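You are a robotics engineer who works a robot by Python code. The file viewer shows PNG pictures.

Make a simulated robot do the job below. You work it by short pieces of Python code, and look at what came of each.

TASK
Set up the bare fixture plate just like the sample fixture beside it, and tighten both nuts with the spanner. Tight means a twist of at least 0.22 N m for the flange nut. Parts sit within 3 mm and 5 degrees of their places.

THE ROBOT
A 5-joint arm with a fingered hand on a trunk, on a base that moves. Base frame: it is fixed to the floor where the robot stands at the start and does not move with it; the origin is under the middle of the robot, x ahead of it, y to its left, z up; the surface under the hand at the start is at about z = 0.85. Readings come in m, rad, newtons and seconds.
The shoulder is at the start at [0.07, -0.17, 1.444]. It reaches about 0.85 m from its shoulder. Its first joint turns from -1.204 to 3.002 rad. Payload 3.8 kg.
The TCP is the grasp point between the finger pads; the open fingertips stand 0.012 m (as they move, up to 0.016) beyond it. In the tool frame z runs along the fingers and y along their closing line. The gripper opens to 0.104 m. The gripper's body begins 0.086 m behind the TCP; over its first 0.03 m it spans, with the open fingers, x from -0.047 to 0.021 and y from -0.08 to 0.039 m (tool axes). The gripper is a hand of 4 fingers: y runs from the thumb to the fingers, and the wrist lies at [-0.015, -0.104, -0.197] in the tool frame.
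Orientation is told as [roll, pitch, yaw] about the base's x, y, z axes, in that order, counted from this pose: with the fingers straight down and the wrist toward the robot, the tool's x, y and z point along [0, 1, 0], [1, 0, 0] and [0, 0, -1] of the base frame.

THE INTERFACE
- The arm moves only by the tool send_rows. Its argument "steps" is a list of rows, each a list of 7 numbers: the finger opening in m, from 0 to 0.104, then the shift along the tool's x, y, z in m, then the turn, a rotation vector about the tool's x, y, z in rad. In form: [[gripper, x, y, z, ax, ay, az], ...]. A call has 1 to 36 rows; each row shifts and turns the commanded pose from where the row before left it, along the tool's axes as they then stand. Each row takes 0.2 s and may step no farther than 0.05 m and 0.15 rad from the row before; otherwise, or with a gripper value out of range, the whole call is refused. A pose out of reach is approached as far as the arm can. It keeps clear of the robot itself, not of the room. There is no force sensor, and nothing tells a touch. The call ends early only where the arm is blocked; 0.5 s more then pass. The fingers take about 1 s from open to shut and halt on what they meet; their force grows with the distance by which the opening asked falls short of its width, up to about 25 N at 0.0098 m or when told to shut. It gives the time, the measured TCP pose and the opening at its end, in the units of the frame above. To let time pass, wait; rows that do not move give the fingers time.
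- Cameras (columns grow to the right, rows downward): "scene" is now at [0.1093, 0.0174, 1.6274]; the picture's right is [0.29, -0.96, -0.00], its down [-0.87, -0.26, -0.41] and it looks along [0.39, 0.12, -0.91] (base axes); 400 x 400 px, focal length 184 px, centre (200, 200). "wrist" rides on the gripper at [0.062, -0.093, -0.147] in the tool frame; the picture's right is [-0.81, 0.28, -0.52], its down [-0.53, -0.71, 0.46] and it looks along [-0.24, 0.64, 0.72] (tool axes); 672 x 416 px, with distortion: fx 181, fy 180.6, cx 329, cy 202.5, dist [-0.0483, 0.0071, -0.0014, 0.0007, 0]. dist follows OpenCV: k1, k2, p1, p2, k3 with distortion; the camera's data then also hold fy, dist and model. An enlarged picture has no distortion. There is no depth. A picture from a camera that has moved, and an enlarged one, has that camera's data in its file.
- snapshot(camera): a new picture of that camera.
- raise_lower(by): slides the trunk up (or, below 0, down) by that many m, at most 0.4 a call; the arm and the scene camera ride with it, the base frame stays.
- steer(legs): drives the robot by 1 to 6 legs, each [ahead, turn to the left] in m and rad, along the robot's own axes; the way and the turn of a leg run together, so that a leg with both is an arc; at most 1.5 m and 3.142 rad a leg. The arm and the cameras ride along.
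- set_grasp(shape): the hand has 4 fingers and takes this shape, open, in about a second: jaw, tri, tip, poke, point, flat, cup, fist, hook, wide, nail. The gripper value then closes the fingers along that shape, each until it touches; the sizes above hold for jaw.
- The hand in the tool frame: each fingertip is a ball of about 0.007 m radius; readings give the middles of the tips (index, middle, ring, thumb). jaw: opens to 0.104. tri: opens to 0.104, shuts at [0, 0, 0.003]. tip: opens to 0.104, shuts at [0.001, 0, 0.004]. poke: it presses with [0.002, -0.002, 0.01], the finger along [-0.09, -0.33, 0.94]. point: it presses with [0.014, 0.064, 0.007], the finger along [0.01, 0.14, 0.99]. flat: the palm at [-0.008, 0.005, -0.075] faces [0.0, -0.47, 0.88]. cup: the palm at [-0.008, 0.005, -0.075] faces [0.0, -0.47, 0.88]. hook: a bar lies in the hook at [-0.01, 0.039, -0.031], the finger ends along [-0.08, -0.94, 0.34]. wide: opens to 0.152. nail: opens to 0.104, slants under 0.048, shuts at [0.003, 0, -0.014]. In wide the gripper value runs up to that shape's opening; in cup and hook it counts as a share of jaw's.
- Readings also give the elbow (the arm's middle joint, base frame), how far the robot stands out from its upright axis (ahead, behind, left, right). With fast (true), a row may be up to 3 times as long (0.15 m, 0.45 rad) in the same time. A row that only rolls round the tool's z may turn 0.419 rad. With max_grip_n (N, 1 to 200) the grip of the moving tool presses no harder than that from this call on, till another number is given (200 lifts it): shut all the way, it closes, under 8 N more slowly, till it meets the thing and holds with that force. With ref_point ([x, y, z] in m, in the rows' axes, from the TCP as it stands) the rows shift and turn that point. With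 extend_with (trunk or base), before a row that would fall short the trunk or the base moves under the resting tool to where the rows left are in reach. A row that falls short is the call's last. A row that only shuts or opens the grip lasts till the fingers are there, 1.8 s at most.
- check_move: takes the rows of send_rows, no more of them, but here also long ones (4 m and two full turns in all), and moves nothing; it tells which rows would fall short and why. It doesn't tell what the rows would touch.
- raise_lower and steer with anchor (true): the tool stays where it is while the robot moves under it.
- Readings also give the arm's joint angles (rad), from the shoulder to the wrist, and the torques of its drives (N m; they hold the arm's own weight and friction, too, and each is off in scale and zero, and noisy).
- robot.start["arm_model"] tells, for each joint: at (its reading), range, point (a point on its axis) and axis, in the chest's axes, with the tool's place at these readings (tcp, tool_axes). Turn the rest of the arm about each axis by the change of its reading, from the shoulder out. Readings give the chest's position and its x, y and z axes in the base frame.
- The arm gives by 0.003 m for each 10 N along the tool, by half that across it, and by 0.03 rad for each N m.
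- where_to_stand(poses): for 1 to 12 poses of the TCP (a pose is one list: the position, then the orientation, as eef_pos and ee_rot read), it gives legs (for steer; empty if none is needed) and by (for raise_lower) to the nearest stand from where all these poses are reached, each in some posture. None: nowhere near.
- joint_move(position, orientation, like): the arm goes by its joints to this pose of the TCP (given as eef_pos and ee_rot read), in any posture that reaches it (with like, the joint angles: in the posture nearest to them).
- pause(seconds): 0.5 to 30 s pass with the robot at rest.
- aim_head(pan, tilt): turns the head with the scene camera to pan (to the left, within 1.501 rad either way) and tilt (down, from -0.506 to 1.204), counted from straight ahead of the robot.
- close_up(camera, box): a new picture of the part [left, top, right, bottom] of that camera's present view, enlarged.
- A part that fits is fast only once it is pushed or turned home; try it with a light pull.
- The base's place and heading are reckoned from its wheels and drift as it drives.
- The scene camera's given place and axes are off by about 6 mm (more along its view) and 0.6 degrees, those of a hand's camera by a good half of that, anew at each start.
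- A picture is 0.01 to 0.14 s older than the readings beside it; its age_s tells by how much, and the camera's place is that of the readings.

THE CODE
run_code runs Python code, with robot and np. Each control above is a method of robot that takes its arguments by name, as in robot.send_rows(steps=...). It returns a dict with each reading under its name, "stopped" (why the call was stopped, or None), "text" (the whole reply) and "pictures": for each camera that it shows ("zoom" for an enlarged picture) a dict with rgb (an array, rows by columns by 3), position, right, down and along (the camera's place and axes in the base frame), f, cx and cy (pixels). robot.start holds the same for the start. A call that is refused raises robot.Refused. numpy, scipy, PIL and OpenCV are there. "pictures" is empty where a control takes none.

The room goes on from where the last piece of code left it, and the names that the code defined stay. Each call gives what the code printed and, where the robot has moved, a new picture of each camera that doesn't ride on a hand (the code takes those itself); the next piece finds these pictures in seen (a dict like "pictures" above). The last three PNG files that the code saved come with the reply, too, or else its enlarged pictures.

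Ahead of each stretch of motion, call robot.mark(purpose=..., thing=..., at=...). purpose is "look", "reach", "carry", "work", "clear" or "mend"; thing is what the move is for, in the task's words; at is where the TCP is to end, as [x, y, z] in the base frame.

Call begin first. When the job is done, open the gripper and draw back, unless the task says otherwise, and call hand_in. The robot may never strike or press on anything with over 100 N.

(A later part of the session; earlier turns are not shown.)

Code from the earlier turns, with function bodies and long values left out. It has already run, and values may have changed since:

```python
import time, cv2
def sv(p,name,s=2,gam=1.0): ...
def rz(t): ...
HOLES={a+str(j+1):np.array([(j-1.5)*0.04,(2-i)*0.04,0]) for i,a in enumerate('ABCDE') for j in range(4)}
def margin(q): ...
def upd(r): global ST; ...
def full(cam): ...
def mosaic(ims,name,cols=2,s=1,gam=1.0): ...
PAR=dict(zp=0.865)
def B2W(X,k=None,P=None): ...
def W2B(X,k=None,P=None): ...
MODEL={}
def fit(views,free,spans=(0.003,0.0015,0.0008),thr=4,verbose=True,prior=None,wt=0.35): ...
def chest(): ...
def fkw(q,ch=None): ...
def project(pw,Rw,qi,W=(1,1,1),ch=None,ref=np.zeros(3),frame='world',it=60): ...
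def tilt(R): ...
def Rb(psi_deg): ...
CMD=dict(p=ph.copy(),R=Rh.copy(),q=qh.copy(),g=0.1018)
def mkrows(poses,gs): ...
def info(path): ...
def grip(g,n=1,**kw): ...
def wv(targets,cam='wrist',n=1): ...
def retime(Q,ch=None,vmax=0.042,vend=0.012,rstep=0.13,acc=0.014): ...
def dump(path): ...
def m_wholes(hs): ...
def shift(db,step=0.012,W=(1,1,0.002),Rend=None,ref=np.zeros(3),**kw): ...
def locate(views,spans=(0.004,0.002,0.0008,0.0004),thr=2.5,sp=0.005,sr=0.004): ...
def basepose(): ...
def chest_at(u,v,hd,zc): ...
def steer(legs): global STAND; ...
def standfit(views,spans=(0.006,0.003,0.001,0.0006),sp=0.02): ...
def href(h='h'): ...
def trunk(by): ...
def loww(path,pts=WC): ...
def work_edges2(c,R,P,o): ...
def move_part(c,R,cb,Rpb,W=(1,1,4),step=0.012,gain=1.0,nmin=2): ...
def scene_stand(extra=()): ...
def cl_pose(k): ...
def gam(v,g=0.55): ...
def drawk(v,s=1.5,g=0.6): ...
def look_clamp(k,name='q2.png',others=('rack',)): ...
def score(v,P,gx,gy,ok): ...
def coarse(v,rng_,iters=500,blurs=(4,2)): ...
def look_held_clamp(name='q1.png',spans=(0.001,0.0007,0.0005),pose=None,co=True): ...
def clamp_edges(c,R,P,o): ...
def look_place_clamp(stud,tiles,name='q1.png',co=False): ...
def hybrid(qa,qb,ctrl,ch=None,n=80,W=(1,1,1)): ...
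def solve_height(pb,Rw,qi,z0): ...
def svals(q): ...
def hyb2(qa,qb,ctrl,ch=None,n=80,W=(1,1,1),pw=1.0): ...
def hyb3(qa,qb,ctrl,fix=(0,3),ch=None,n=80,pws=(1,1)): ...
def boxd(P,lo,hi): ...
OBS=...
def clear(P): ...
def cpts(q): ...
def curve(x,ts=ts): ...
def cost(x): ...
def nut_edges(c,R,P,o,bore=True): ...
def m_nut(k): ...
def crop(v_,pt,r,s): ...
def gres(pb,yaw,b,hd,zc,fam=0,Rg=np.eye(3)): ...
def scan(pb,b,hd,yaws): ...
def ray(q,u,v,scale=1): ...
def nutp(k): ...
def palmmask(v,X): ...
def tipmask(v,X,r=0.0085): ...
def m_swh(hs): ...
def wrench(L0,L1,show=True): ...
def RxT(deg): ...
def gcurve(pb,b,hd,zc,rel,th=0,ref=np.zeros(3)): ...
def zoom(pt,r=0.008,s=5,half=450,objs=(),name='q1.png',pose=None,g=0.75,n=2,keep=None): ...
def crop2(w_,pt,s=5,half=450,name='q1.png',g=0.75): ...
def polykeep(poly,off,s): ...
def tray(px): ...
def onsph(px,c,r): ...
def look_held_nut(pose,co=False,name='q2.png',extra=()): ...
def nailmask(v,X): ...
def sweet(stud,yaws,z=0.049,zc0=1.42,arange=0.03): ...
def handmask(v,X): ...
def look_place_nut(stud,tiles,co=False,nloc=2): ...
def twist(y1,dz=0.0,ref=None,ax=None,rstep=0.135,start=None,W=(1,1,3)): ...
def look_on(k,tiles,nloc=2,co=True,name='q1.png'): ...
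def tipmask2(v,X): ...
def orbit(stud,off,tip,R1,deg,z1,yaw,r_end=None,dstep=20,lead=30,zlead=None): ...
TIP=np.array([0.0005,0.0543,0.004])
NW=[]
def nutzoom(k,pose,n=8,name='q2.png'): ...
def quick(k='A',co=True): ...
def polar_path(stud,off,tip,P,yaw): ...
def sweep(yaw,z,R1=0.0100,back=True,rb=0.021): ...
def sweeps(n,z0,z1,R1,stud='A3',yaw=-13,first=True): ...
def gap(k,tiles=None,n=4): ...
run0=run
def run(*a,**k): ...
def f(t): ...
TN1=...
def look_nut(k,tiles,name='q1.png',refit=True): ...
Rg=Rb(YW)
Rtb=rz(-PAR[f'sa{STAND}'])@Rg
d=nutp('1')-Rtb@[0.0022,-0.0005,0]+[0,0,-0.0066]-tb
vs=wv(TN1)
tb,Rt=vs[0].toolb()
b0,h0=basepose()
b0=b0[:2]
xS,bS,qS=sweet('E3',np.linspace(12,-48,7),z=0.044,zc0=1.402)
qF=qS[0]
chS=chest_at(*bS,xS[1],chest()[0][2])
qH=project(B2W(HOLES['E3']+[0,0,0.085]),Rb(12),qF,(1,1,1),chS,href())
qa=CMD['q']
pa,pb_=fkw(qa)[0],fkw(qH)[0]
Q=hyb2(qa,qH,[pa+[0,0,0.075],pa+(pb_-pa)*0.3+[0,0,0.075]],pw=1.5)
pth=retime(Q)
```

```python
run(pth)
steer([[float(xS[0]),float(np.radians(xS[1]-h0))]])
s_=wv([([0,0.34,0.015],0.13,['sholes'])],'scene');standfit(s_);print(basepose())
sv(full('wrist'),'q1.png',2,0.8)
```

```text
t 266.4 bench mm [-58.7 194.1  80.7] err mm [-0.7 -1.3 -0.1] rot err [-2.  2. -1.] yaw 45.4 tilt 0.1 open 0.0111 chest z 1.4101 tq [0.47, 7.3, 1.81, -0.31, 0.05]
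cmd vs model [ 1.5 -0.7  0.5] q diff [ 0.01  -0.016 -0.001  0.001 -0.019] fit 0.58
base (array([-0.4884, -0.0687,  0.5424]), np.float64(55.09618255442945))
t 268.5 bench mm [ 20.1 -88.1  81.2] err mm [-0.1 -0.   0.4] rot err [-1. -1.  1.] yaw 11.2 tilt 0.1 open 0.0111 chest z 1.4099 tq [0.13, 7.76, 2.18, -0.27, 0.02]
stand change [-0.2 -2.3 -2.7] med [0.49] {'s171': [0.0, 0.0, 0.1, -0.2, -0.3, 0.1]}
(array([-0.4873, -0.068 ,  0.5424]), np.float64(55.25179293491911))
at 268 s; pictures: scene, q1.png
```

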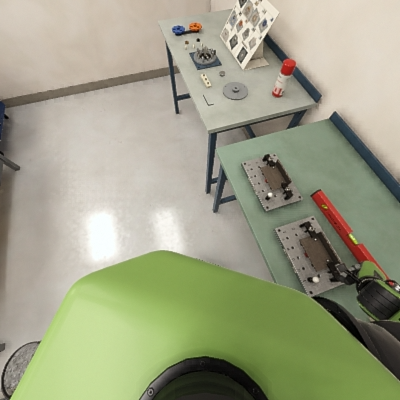

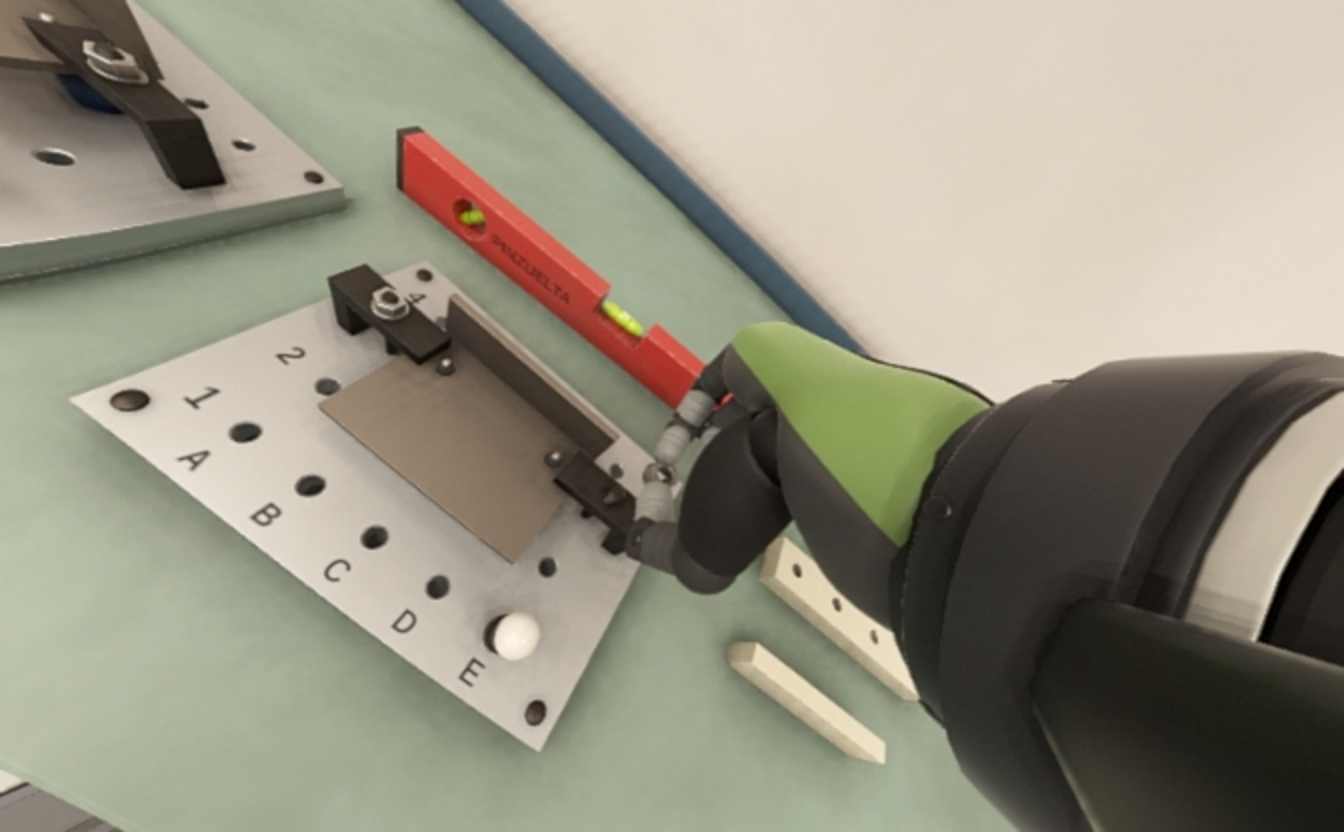

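```python
TE=[([-0.06,0.0,0],0.05,[m_wholes(['B1','C1','D1']),'plate','pwork']),([0.02,-0.07,0.0],0.045,[m_wholes(['E2','E4']),'pwork','plate']),([0.02,-0.08,0.04],0.03,['clampE','studE'])]
c,R,hv,vs=look_place_nut('E3',TE,co=True)
d=HOLES['E3']+[0,0,0.054]-c
if np.linalg.norm(d[:2])<0.012:
    run(shift(d,W=(1,1,1),Rend=Rb(8),ref=href(),step=0.01))
    c,R,hv,vs=look_place_nut('E3',TE)
```

```text
med [0.44, 0.58] tool by vision [ 20.79 -86.3   81.02] -reading [-0.57 -0.32 -0.16] -cmd [-0.7  -0.37  0.19]
views [(57, 0.41)]
hx=1.73(0.16)  hy=-0.82(0.26)  hz=-4.10(0.35)  ha=8.96(15.33)  hb=9.92(10.21)  hc=128.23(15.85)
nut [ 19.66 -84.76  85.12] rpy [0.5 0.8 4. ]
nut bottom - stud top [-0.34 -4.76 35.12]
t 269.8 bench mm [ 21.4 -81.5  49.9] err mm [-0.3 -0.3  0.2] rot err [ 0. -1.  4.] yaw 8.2 tilt 0.3 open 0.0111 chest z 1.4099 tq [-0.58, 7.96, 2.6, 0.08, 0.07]
med [0.46, 0.68] tool by vision [ 20.97 -81.58  49.62] -reading [-0.46 -0.05 -0.25] -cmd [-0.93 -0.23  0.08]
views [(54, 0.4)]
hx=1.26(0.17)  hy=-1.03(0.26)  hz=-4.16(0.35)  ha=9.72(15.40)  hb=9.77(10.67)  hc=58.63(18.81)
nut [ 19.77 -80.47  53.78] rpy [0.6 0.6 4.9]
nut bottom - stud top [-0.23 -0.47  3.78]
at 270 s; pictures: scene, q1.png
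```

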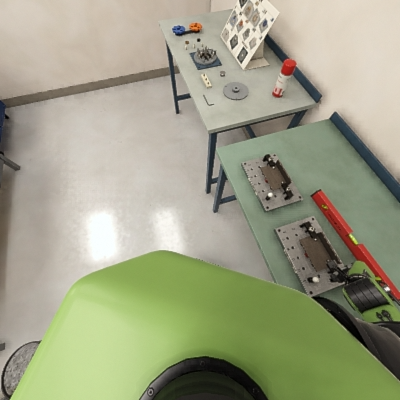

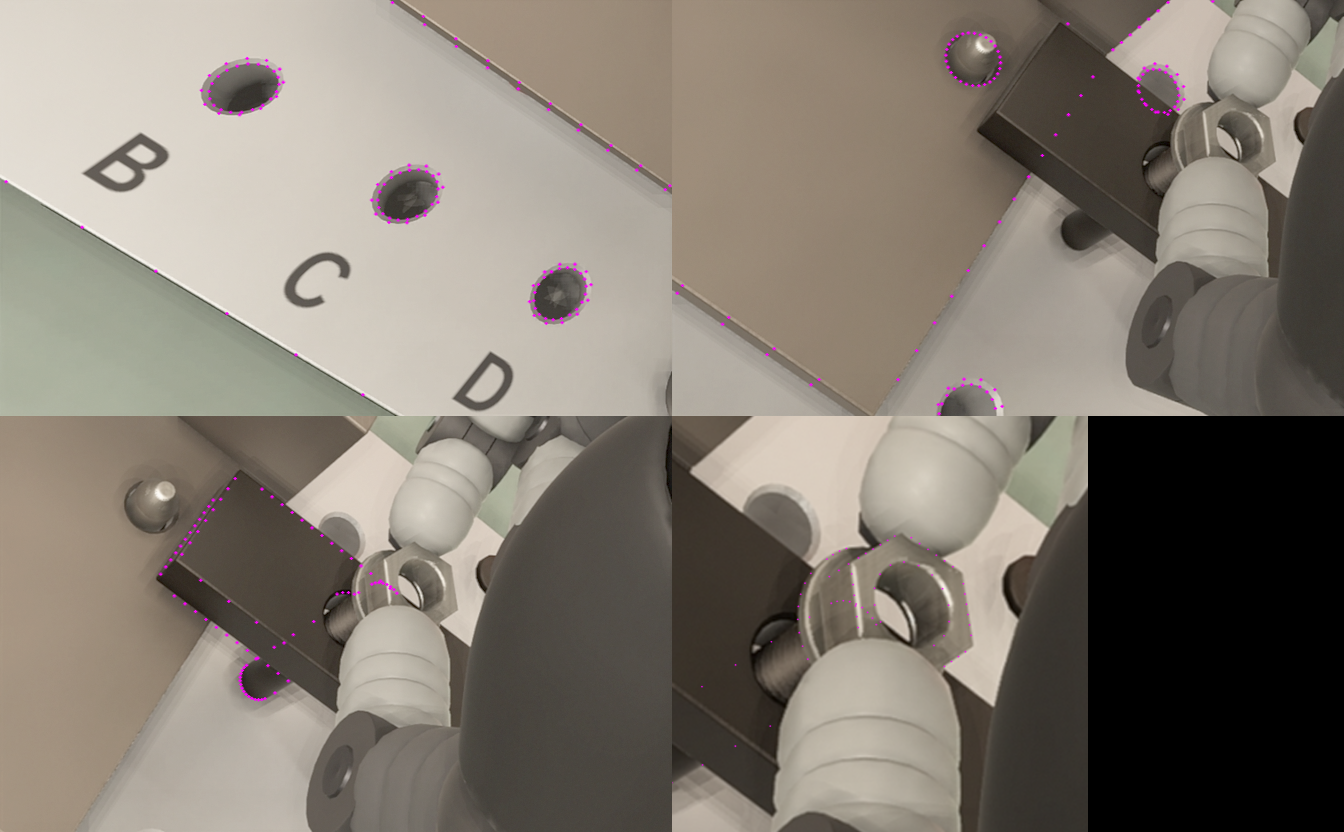

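```python
trunk(-0.006)
c,R,hv,vs=look_place_nut('E3',TE)
if c[2]<0.0488 and abs(PAR['hz']+0.0042)<0.0007 and np.hypot(PAR['ha'],PAR['hb'])<0.08:
    trunk(-0.0055);c,R,hv,vs=look_place_nut('E3',TE)
```

```text
t 270.5 bench mm [ 21.6 -82.1  43.3] err mm [-0.3 -0.6 -0. ] rot err [ 1. -1.  4.] yaw 8.2 tilt 0.3 open 0.0111 chest z 1.404 tq [-0.51, 7.54, 2.33, -0.02, 0.03]
med [0.46, 0.53] tool by vision [ 21.67 -81.72  43.34] -reading [0.05 0.41 0.07] -cmd [-0.23 -0.16  0.06]
views [(56, 0.46)]
hx=1.30(0.17)  hy=-1.04(0.26)  hz=-4.18(0.35)  ha=4.34(15.80)  hb=8.58(11.27)  hc=54.43(19.82)
nut [ 20.46 -80.59  47.53] rpy [0.6 0.3 5.1]
nut bottom - stud top [ 0.46 -0.59 -2.47]
t 271.3 bench mm [ 21.6 -83.1  39.1] err mm [-0.2 -1.6  1.2] rot err [ 0. -2.  3.] yaw 8.2 tilt 0.3 open 0.012 chest z 1.4002 tq [-1.39, 6.58, 2.42, 0.2, 0.0]
med [0.39, 0.66] tool by vision [ 21.32 -81.66  39.16] -reading [-0.27  1.42  0.08] -cmd [-0.49 -0.18  1.3 ]
views [(47, 0.85)]
hx=1.25(0.17)  hy=-0.55(0.28)  hz=-4.51(0.37)  ha=-40.11(18.30)  hb=17.19(11.56)  hc=78.67(23.92)
nut [ 20.6  -80.5   43.67] rpy [ 1.1 -2.2  3.7]
nut bottom - stud top [ 0.6  -0.5  -6.33]
at 271 s; pictures: scene, q1.png
```

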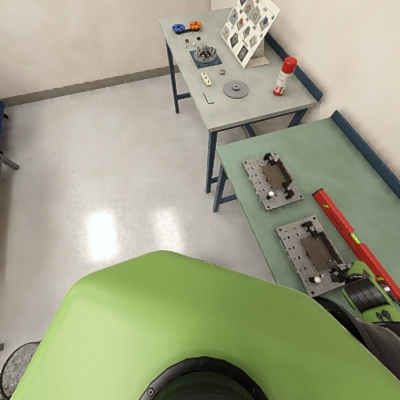

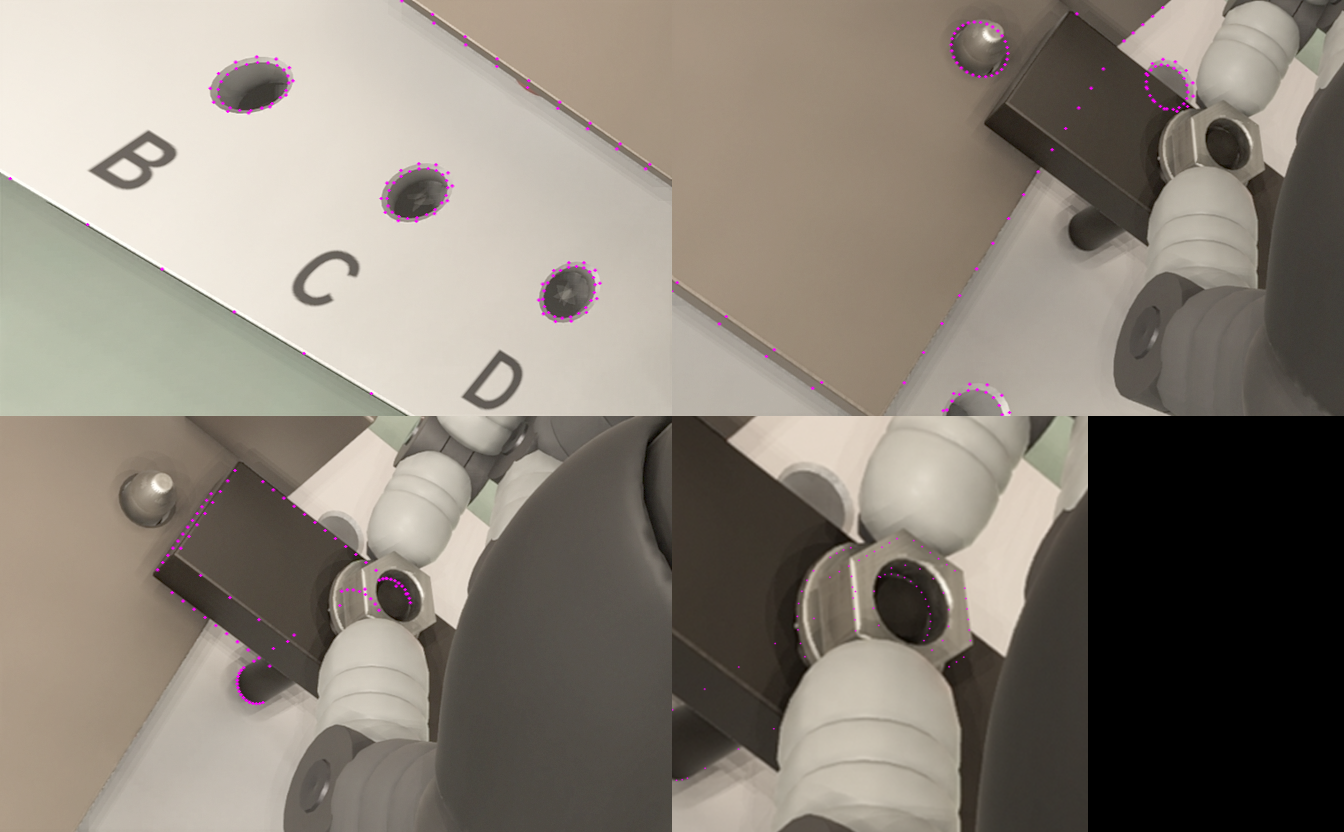

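```python
pth=twist(-57,-0.0002);info(pth)
robot.mark(purpose='work',thing='second flange nut',at=[float(v) for v in pth[-1][0]])
run(pth);sv(full('wrist'),'q2.png',2,0.8)
```

```text
rows 10 margin 0.08 maxtilt 0.7 end [ 0.0203 -0.0815  0.0377] yaw -57.0 tilt 0.3 q [-0.27  0.6   1.92 -1.92  2.04]
t 273.7 bench mm [ 20.5 -82.   37.9] err mm [ 0.1 -0.5  0.2] rot err [-0. -4.  2.] yaw -56.9 tilt 0.5 open 0.0119 chest z 1.4002 tq [2.02, 5.65, 3.23, 0.17, 0.04]
at 274 s; pictures: scene, q2.png
```

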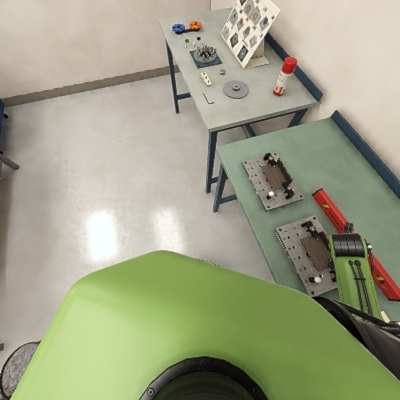

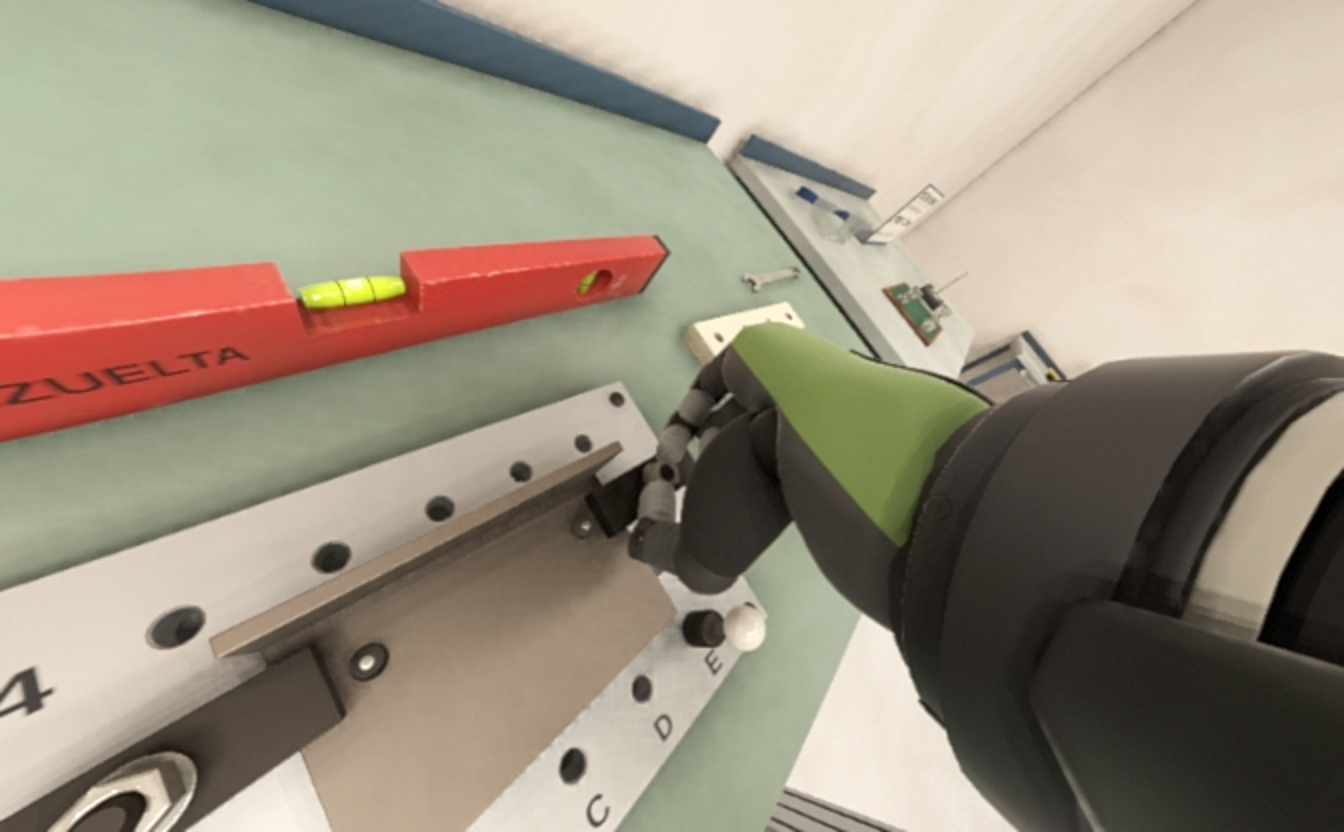

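```python
def polar2(stud,off,tip,P,q=None):
    c=HOLES[stud]-off;q=CMD['q'] if q is None else q;out=[]
    for r_,a,z,yaw in P:
        a=np.radians(a+yaw);q=project(B2W(c+[r_*np.cos(a),r_*np.sin(a),z]),Rb(yaw),q,(1,1,1),None,tip);out.append((*fkw(q),q))
    return out
def sweep2(y0,y1,z,R1=0.0095,rb=0.021):
    ra=[(0.0205,-127),(rb,-152),(rb,-179),(rb,-206),(rb,-233),(0.0185,-257),(0.0145,-273),(0.011,-286)]+[(R1,a) for a in np.linspace(56,-76,7)]+[(0.0135,-90),(0.018,-105)]
    s=np.r_[[0.06,0.22,0.42,0.62,0.8,0.93,1.0,0.98],[0.88,0.75,0.61,0.47,0.33,0.2,0.09],[0.02,0.0]]
    return [(r_,a,z,y1+(y0-y1)*k) for (r_,a),k in zip(ra,s)]
def handclear(pth):
    out=[]
    for p,R,q in pth:
        th=W2B(p+np.array([[0,-0.056,0.007],[0,-0.058,-0.015]])@R.T);ix=W2B(p+np.array([[0,0.054,0.004],[0,0.05,-0.008],[0,0.046,-0.02]])@R.T)
        out.append([np.linalg.norm(th-[-0.06,-0.08,0.04],axis=1).min()-0.009-0.011,th[0,2]-0.008,boxd(ix,*OBS[2]).min()-0.009,tilt(R)*1e-3,margin(q)*0.1])
    return np.array(out).T
for y0,y1 in [(-5,-45),(-10,-40)]:
    pth=polar2('E3',np.zeros(3),TIP,sweep2(y0,y1,0.0495));print((handclear(pth)*1e3).round(0).astype(int))
    rows=np.array(mkrows([o[:2] for o in pth],[0]*len(pth)))[1:];print(np.linalg.norm(rows[:,4:],axis=1).max(),np.linalg.norm(rows[:,1:4],axis=1).max())
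```

```text
[[56 56 53 47 38 27 18 15 16 18 21 26 32 39 46 49 52]
 [51 53 53 51 49 47 45 45 45 45 45 46 47 47 48 49 50]
 [36 34 30 24 18 11  8  9  9 11 15 19 23 26 28 32 36]
 [ 7  7  7  7  6  4  4  3  3  3  4  4  4  5  5  5  6]
 [ 8 15 24 27 27 28 28 28 29 31 32 31 24 17 11  8  6]]
0.1446004658831486 0.008027181238177498
[[50 53 52 48 41 31 23 20 20 21 23 25 30 35 41 43 45]
 [51 52 52 51 50 48 46 46 46 46 46 46 46 47 48 49 50]
 [37 34 30 24 17 10  7  8  9 11 15 19 23 26 28 32 36]
 [ 7  7  7  7  6  5  4  4  4  4  4  4  4  5  5  5  6]
 [13 18 25 28 28 29 29 29 30 31 32 32 26 21 16 14 12]]
0.10865585943266565 0.0077519513738325985
at 274 s; pictures: none, as the robot has not moved
```

```python
def tipof(g): return np.array([np.interp(g,[0.012,0.06],[0.003,0.0005]),np.interp(g,[0.012,0.024,0.06,0.095],[0.0125,0.0187,0.0372,0.0543]),np.interp(g,[0.012,0.027,0.06,0.095],[-0.014,-0.0138,-0.0046,0.004])])
gs=[0.022,0.026,0.034,0.046,0.06,0.074,0.086,0.095,0.095,0.095];ys=np.interp(range(10),[0,1,8,9],[-57,-57,-36,-35]);zs=[0.0525,0.0545,0.056,0.0565,0.056,0.055,0.054,0.053,0.052,0.0515];rs=[0.0165,0.0185,0.0205,0.0215,0.0215,0.021,0.0205,0.0195,0.0185,0.018]
q=CMD['q'];pth=[]
for g,y_,z_,r_ in zip(gs,ys,zs,rs):
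    a=np.radians(-53);q=project(B2W(HOLES['E3']+[r_*np.cos(a),r_*np.sin(a),z_]),Rb(y_),q,(1,1,1),None,tipof(g));pth.append((*fkw(q),q))
info(pth);dump(pth);print([round(margin(o[2]),2) for o in pth])
run(pth,gs,max_grip_n=15)
PAR.update(kEu=0.02,kEv=-0.08,kEz=0.044,kEa=np.radians(3));MODEL['nutE']=m_nut('E')
sv(full('wrist'),'q2.png',2,0.8)
```

```text
rows 10 margin 0.07 maxtilt 3.2 end [-0.0136 -0.064   0.0586] yaw -34.9 tilt 3.2 q [-0.42  0.63  2.15 -1.8   1.82]
[ 18.2 -79.7  38.6] yaw -57 tilt 0.1 [-0.27  0.59  1.93 -1.93  2.04]
[ 18.5 -79.5  40.6] yaw -57 tilt 0.2 [-0.27  0.59  1.93 -1.94  2.04]
[ 16.8 -78.2  44.2] yaw -54 tilt 0.0 [-0.29  0.6   1.96 -1.92  2.01]
[ 13.1 -74.6  48.3] yaw -51 tilt 0.6 [-0.31  0.61  1.99 -1.91  1.98]
[  7.7 -69.8  52.3] yaw -48 tilt 1.3 [-0.32  0.61  2.03 -1.9   1.94]
[  1.2 -66.   55.4] yaw -45 tilt 2.0 [-0.34  0.61  2.07 -1.89  1.91]
[ -4.9 -63.5  58.1] yaw -42 tilt 2.6 [-0.36  0.61  2.1  -1.87  1.88]
[-10.5 -62.1  60. ] yaw -39 tilt 3.1 [-0.39  0.62  2.13 -1.85  1.85]
[-12.8 -63.6  59.1] yaw -36 tilt 3.2 [-0.41  0.63  2.14 -1.81  1.83]
[-13.6 -64.   58.6] yaw -35 tilt 3.2 [-0.42  0.63  2.15 -1.8   1.82]
[np.float64(0.08), np.float64(0.07), np.float64(0.08), np.float64(0.1), np.float64(0.1), np.float64(0.12), np.float64(0.13), np.float64(0.16), np.float64(0.19), np.float64(0.21)]
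t 276.1 bench mm [-14.2 -63.7  58.9] err mm [-0.6  0.2  0.3] rot err [-7. -2. -5.] yaw -35.2 tilt 3.1 open 0.0955 chest z 1.4002 tq [0.72, 7.24, 3.84, -0.2, 0.12]
at 276 s; pictures: scene, q2.png
```

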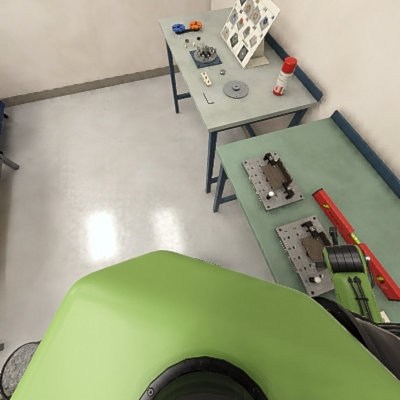

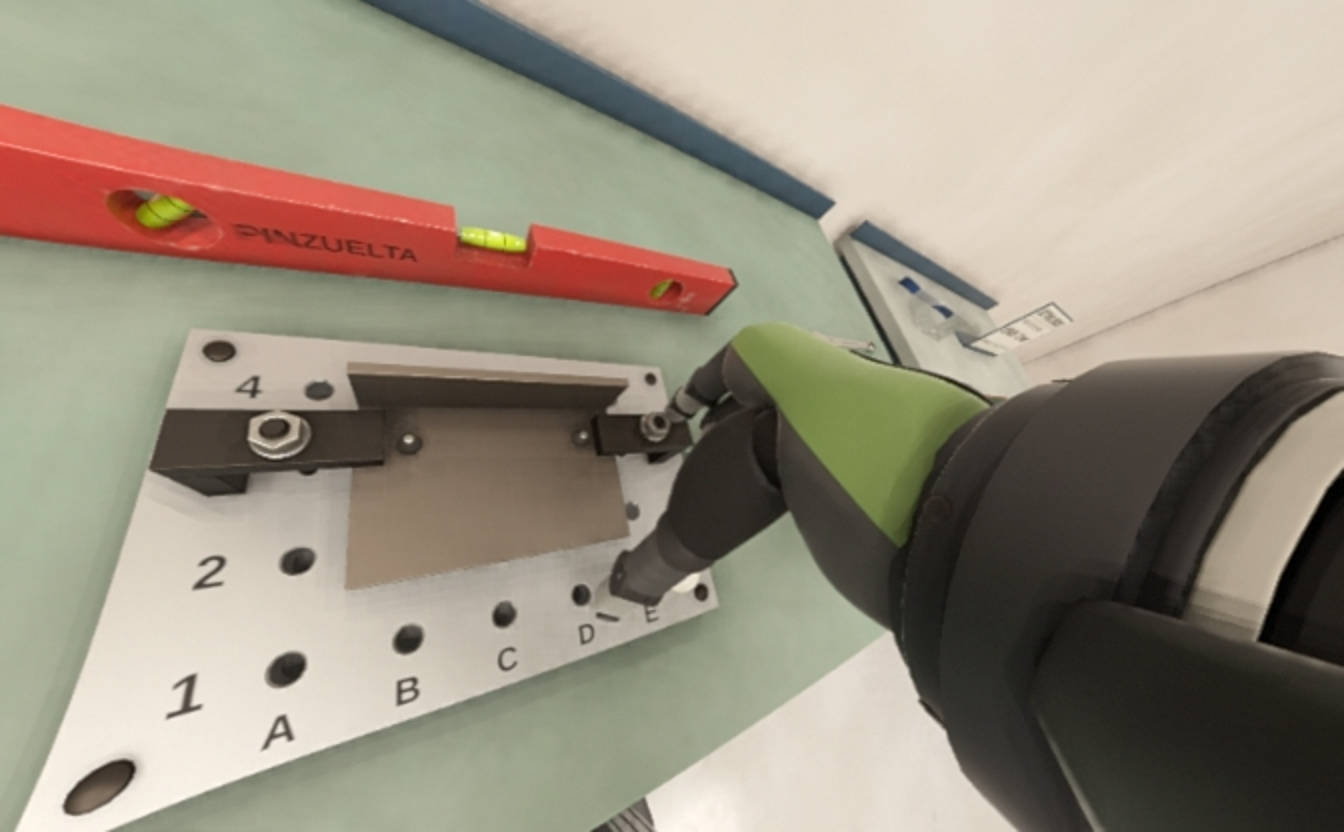

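```python
TE2=[([-0.05,0.05,0],0.05,[m_wholes(['A1','A2','B1','C1']),'plate','pwork']),([0.04,-0.06,0.02],0.05,['plate','pwork'])]
im=gap('E',TE2);tb,Rt=NW[-1].toolb();print('vision - aim',((tb-W2B(CMD['p']))*1e3).round(2),ST['fingertips'][0]);pose=NW[-1].pose
vs=wv([([0.02,0.08,0.035],0.035,['clampA']),([0.02,-0.075,0.035],0.03,['clampE']),(nutp('A')+[0,0,0.004],0.01,[lambda P,o:nut_edges(np.array([P['kAu'],P['kAv'],P['kAz']]),rz(P['kAa']),P,o,False),'topA'])],n=3)
for v_ in vs: v_.pose=pose;v_.keep=handmask;gam(v_,0.5)
fit(vs[:1],dict(cAu=.001,cAv=.001,cAa=.03),(0.001,0.0006),thr=2);fit(vs[1:2],dict(cEu=.001,cEv=.001,cEa=.03),(0.001,0.0006),thr=2)
fit(vs[2:],dict(kAu=.001,kAv=.001,kAa=.1,tA=.002),(0.0006,0.0004,0.0002),thr=0.8);print('stud above nut bottom',(PAR['tA']-PAR['kAz'])*1e3)
mosaic([drawk(v_,1.2) for v_ in vs]+[cv2.resize(im,(500,500))],'q1.png',2)
```

```text
nut z 44.43 gap by stud 4.16 angle -1.7 | tip r 17.6 bearing -62 z 51.6
vision - aim [-1.74 -0.63  0.15] [-0.0003, 0.0537, 0.0046]
views [(124, 1.01)]
cAu=20.38(0.03)  cAv=79.68(0.02)  cAa=-1565.76(1.37)
views [(121, 1.25)]
cEu=19.77(0.03)  cEv=-79.13(0.04)  cEa=1578.02(1.53)
views [(89, 0.41)]
kAu=19.87(0.03)  kAv=80.14(0.02)  kAa=-477.30(12.63)  tA=50.93(0.12)
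stud above nut bottom 10.290462801161624
at 276 s; pictures: q1.png
```

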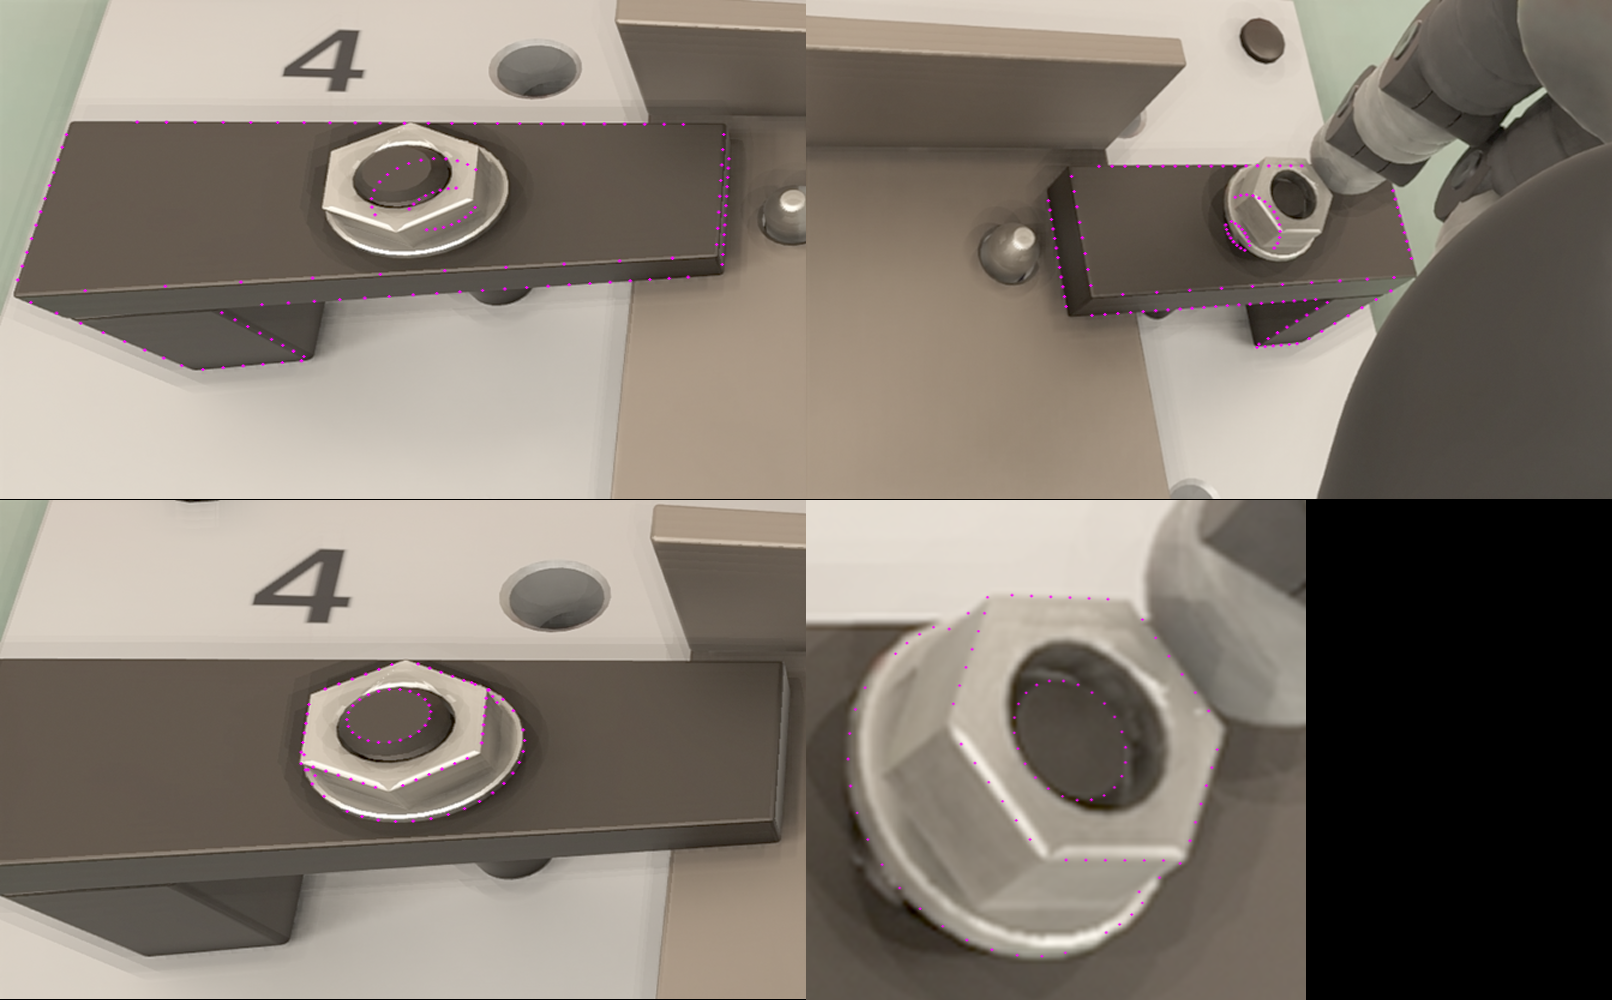

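```python
off=np.array([-0.0012,-0.0004,0.0]);Y0,Y1=-7,-44
P=[(0.0145,-25,0.051,-35),(0.011,-33,0.0508,-36),(0.0095,-46,0.0507,-38),(0.0095,-61,0.0507,-40.5),(0.0095,-76,0.0507,-42),(0.0135,-90,0.0507,-43.5),(0.018,-105,0.0507,-44)]+sweep2(Y0,Y1,0.0506)
pth=polar2('E3',off,TIP,P);info(pth);run(pth)
TE3=[([-0.05,0.03,0],0.05,[m_wholes(['A1','A2','B1','C1']),'plate','pwork']),([0.04,-0.06,0.02],0.05,['plate','pwork'])]
PAR['kEz']-=0.0005;sv(gap('E',TE3),'q1.png',1.2);tb,Rt=NW[-1].toolb();print('vision - aim',((tb-W2B(CMD['p']))*1e3).round(2))
```

```text
rows 24 margin 0.07 maxtilt 7.1 end [-0.0329 -0.052   0.0601] yaw -44.1 tilt 5.7 q [-0.36  0.55  2.15 -1.94  1.89]
t 281.3 bench mm [-34.3 -51.8  59.8] err mm [-1.4  0.3 -0.3] rot err [ 3. -3. -0.] yaw -44.1 tilt 5.6 open 0.0929 chest z 1.4002 tq [1.5, 6.85, 3.7, -0.14, 0.02]
nut z 44.36 gap by stud 3.85 angle 21.1 | tip r 18.7 bearing -152 z 50.3
vision - aim [-1.35 -0.19 -0.19]
at 281 s; pictures: scene, q1.png
```

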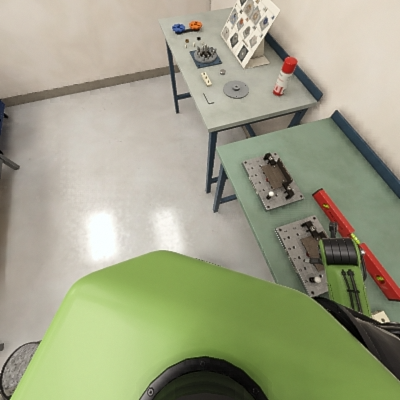

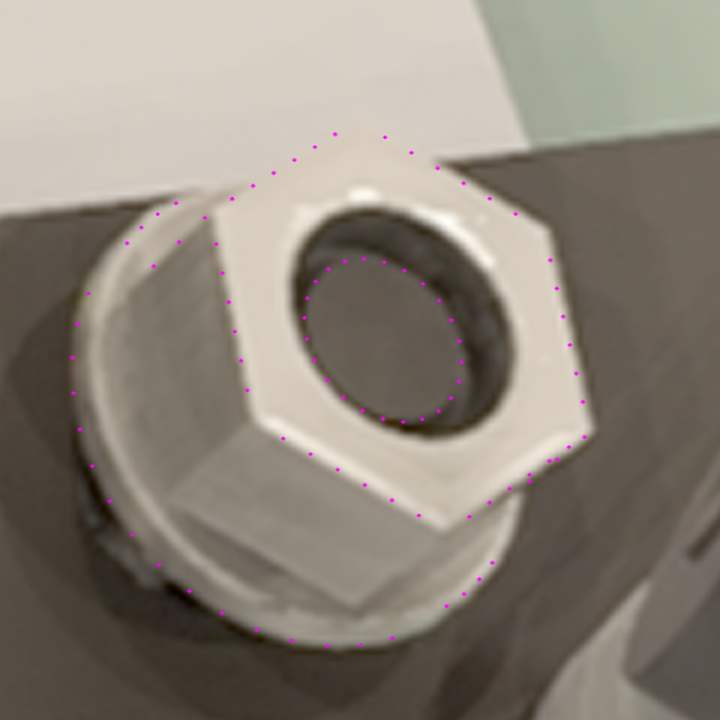

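```python
def sw(n,z,R1=0.0092):
    P=[]
    for i in range(n): P+=sweep2(Y0,Y1,z-0.0002*i,R1)
    run(polar2('E3',off,TIP,P));PAR['kEz']-=0.0003*n;im=gap('E',TE3);tb,Rt=NW[-1].toolb();print('vision - aim',((tb-W2B(CMD['p']))*1e3).round(2));return im
sv(sw(2,0.0512),'q1.png',1.2)
```

```text
t 288.6 bench mm [-32.7 -51.4  58.8] err mm [ 0.3  0.6 -1.7] rot err [ 1. -1.  4.] yaw -43.9 tilt 5.6 open 0.0929 chest z 1.4002 tq [0.46, 7.13, 3.86, -0.17, 0.02]
nut z 43.93 gap by stud 3.39 angle 25.6 | tip r 17.8 bearing -157 z 50.3
vision - aim [-0.51  0.13 -1.09]
at 289 s; pictures: scene, q1.png
```

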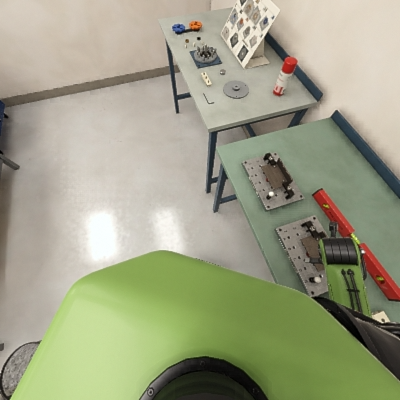

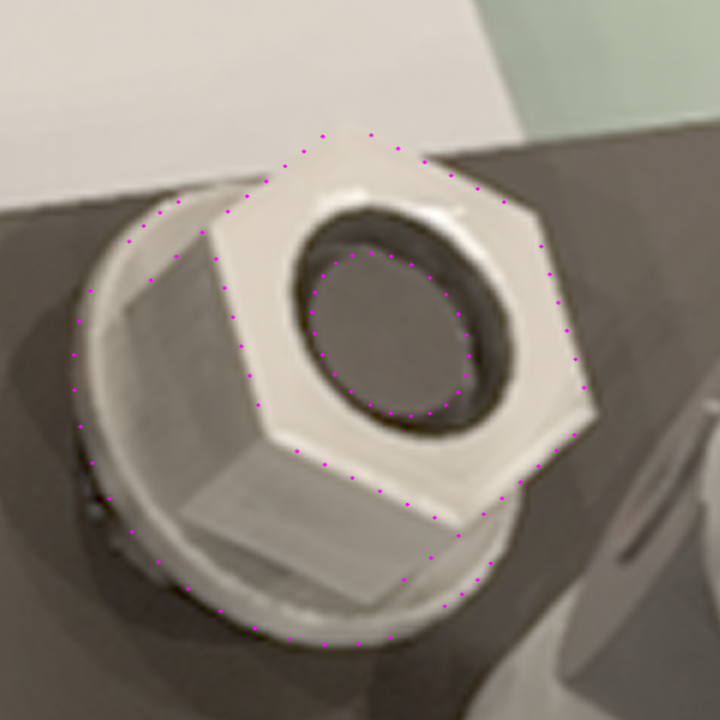

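```python
def quick(k='E',tiles=None,co=True):
    vs=wv((tiles or TE3)[:2]+[(nutp(k)+[0,0,0.004],0.008,['nut'+k])],n=1)
    for v_ in vs: v_.keep=handmask
    pz=vs[0].pose;loc={f'n{pz}_{j}':(0.005 if j<3 else 0.004) for j in range(6)};fit(vs[:2],loc,(0.004,0.002,0.0008,0.0004),prior={j:0 for j in loc},thr=2.5,verbose=False)
    v_=gam(vs[-1],0.75);v_.keep=tipmask2
    if co: coarse(v_,{f'k{k}z':.0003,f'k{k}a':.35},iters=450,blurs=(2.5,1.5))
    PAR[f'k{k}a']=(PAR[f'k{k}a']+np.pi/6)%(np.pi/3)-np.pi/6
    fit([v_],{f'k{k}z':.0003,f'k{k}a':.1,f'k{k}u':.0003,f'k{k}v':.0003},(0.0005,0.0003,0.0002),thr=1.5,prior={f'k{k}u':0.02,f'k{k}v':HOLES[k+'3'][1]},verbose=False)
    tb,Rt=vs[0].toolb();t_=tb+Rt@ST['fingertips'][0]-HOLES[k+'3'];t2=tb+Rt@TIP-HOLES[k+'3'];NW.append(v_)
    print('   nut z %.2f angle %.1f | tip r %.1f bearing %.0f z %.1f | unbent r %.1f bearing %.0f'%(PAR[f'k{k}z']*1e3,np.degrees(PAR[f'k{k}a']),np.hypot(*t_[:2])*1e3,np.degrees(np.arctan2(t_[1],t_[0])),t_[2]*1e3,np.hypot(*t2[:2])*1e3,np.degrees(np.arctan2(t2[1],t2[0]))),ST['fingertips'][0]);return crop2(v_,nutp(k)+[0,0,0.005],2.5,200,None)
P=sweep2(Y0,Y1,0.0512,0.0092);ims=[]
for part in [P[:8]]+[[p_] for p_ in P[8:15]]+[P[15:]]:
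    print('to',np.round(part[-1][1]+part[-1][3]),end=' ');run(polar2('E3',off,TIP,part));ims.append(quick())
mosaic(ims,'q1.png',5)
```

```text
to -294.0 t 290.6 bench mm [-28.4 -62.5  58. ] err mm [-0.5  0.6 -0.4] rot err [-1. -3.  4.] yaw -7.2 tilt 3.2 open 0.0932 chest z 1.3997 tq [-2.31, 7.75, 2.74, -0.49, 0.11]
   nut z 43.95 angle 27.0 | tip r 12.9 bearing 68 z 51.7 | unbent r 12.6 bearing 66 [0.0009, 0.0539, 0.004]
to 45.0 t 291.3 bench mm [-26.2 -62.2  58.6] err mm [-1.   1.   0.4] rot err [3. 2. 9.] yaw -10.7 tilt 3.2 open 0.0922 chest z 1.3997 tq [-2.11, 7.58, 2.13, -0.92, 0.08]
   nut z 43.79 angle -0.6 | tip r 11.7 bearing 52 z 51.2 | unbent r 11.6 bearing 50 [0.0009, 0.0539, 0.004]
to 18.0 t 292.3 bench mm [-21.8 -60.9  57.9] err mm [ 0.2  1.6 -0.3] rot err [-1.  1.  5.] yaw -15.7 tilt 3.2 open 0.0921 chest z 1.3987 tq [-2.37, 6.86, 2.64, -0.94, 0.05]
   nut z 43.78 angle 23.2 | tip r 11.8 bearing 12 z 51.6 | unbent r 11.0 bearing 18 [0.0, 0.0555, 0.0028]
to -9.0 t 293.2 bench mm [-17.2 -61.   59.2] err mm [2.9 1.2 0.7] rot err [ 1. -0.  7.] yaw -20.8 tilt 3.3 open 0.0922 chest z 1.3991 tq [-3.46, 5.94, 3.29, -0.93, 0.09]
   nut z 43.66 angle 12.0 | tip r 12.0 bearing -2 z 51.3 | unbent r 12.6 bearing -1 [0.0001, 0.0538, 0.0039]
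to -37.0 t 294.0 bench mm [-16.1 -63.7  57.7] err mm [ 3.8 -2.  -1. ] rot err [ 1. -1.  5.] yaw -26.1 tilt 3.5 open 0.0918 chest z 1.3981 tq [-1.75, 4.23, 4.68, -0.13, 0.03]
   nut z 43.06 angle -2.2 | tip r 12.4 bearing -50 z 52.6 | unbent r 14.1 bearing -41 [-0.001, 0.0519, 0.004]
to -64.0 t 295.5 bench mm [-18.6 -63.5  60. ] err mm [ 2.2 -3.3  1. ] rot err [-6. -5. -3.] yaw -31.8 tilt 3.6 open 0.0952 chest z 1.3987 tq [1.3, 5.25, 4.69, 0.61, -0.05]
   nut z 43.33 angle -3.5 | tip r 11.8 bearing -61 z 52.3 | unbent r 13.2 bearing -58 [0.0007, 0.0527, 0.0036]
to -91.0 t 296.1 bench mm [-20.7 -59.9  59.5] err mm [ 1.7 -2.6  0.1] rot err [-4. -4. -3.] yaw -36.7 tilt 4.0 open 0.0954 chest z 1.3987 tq [1.35, 4.8, 4.73, 0.4, 0.0]
   nut z 43.29 angle 12.1 | tip r 11.9 bearing -76 z 51.9 | unbent r 12.1 bearing -82 [0.0015, 0.055, 0.004]
to -117.0 t 296.9 bench mm [-24.5 -55.7  60.4] err mm [-0.5 -2.5  0.6] rot err [-2. -3. -6.] yaw -41.0 tilt 4.5 open 0.0954 chest z 1.4 tq [2.23, 5.65, 4.4, 0.63, 0.07]
   nut z 43.23 angle 4.8 | tip r 12.4 bearing -119 z 52.2 | unbent r 11.4 bearing -108 [-0.0012, 0.0523, 0.0038]
to -149.0 t 298.0 bench mm [-31.8 -51.3  59.3] err mm [ 1.2  0.7 -1.3] rot err [ 2. -1. -0.] yaw -44.1 tilt 5.6 open 0.0916 chest z 1.4002 tq [1.42, 6.29, 3.62, -0.14, 0.02]
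   nut z 43.40 angle -1.0 | tip r 17.6 bearing -150 z 52.9 | unbent r 16.7 bearing -148 [-0.0003, 0.0535, 0.0023]
at 298 s; pictures: scene, q1.png
```

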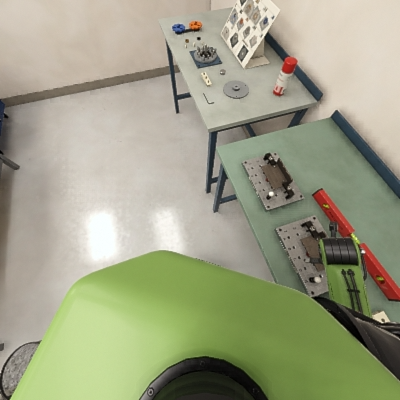

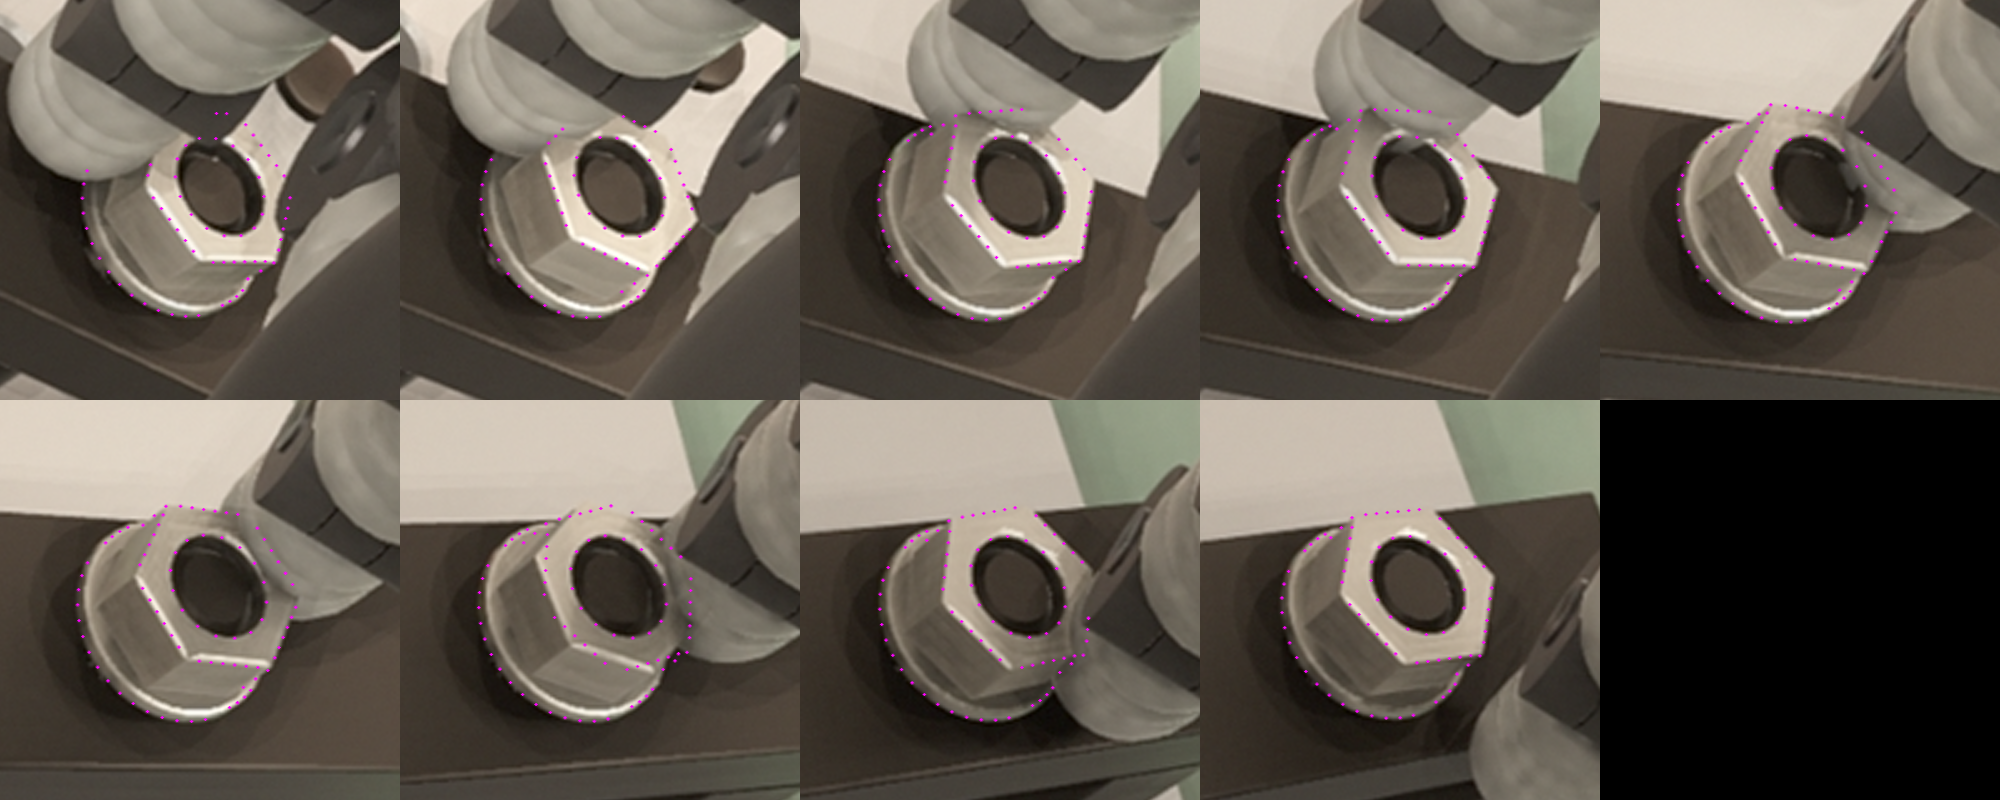

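```python
def sweep3(y0,y1,z,R1=0.0092,rb=0.021,nc=12):
    ra=[(0.0205,-127),(rb,-152),(rb,-179),(rb,-206),(rb,-233),(0.0185,-256),(0.0145,-271),(0.011,-282)]+[(R1,a) for a in np.linspace(66,-78,nc)]+[(0.0135,-92),(0.018,-105)]
    s=np.r_[[0.06,0.22,0.42,0.62,0.8,0.93,1.0,0.99],np.linspace(0.94,0.06,nc),[0.01,0.0]]
    return [(r_,a,z,y1+(y0-y1)*k) for (r_,a),k in zip(ra,s)]
def sw(z,R1=0.0092,nc=12):
    run(polar2('E3',off,TIP,sweep3(Y0,Y1,z,R1,nc=nc)));PAR['kEz']-=0.0004;return gap('E',TE3)
off=np.array([-0.0008,-0.0002,0.0])
ims=[gap('E',TE3),sw(0.0503),sw(0.0500,0.008)];mosaic(ims,'q1.png',3)
```

```text
nut z 43.33 gap by stud 2.79 angle -0.9 | tip r 17.6 bearing -150 z 52.9
t 302.9 bench mm [-34.  -54.1  59.4] err mm [-0.7 -1.9 -0.3] rot err [3. 0. 4.] yaw -43.9 tilt 5.6 open 0.0926 chest z 1.4002 tq [1.35, 6.35, 3.82, -0.17, 0.11]
nut z 42.82 gap by stud 2.34 angle 6.2 | tip r 18.6 bearing -152 z 50.6
t 307.7 bench mm [-34.3 -53.2  59. ] err mm [-1.  -1.  -0.4] rot err [-1. -2.  1.] yaw -44.1 tilt 5.5 open 0.0953 chest z 1.4002 tq [0.59, 6.11, 3.98, -0.21, 0.03]
nut z 42.47 gap by stud 1.95 angle 15.5 | tip r 20.5 bearing -152 z 49.5
at 308 s; pictures: scene, q1.png
```

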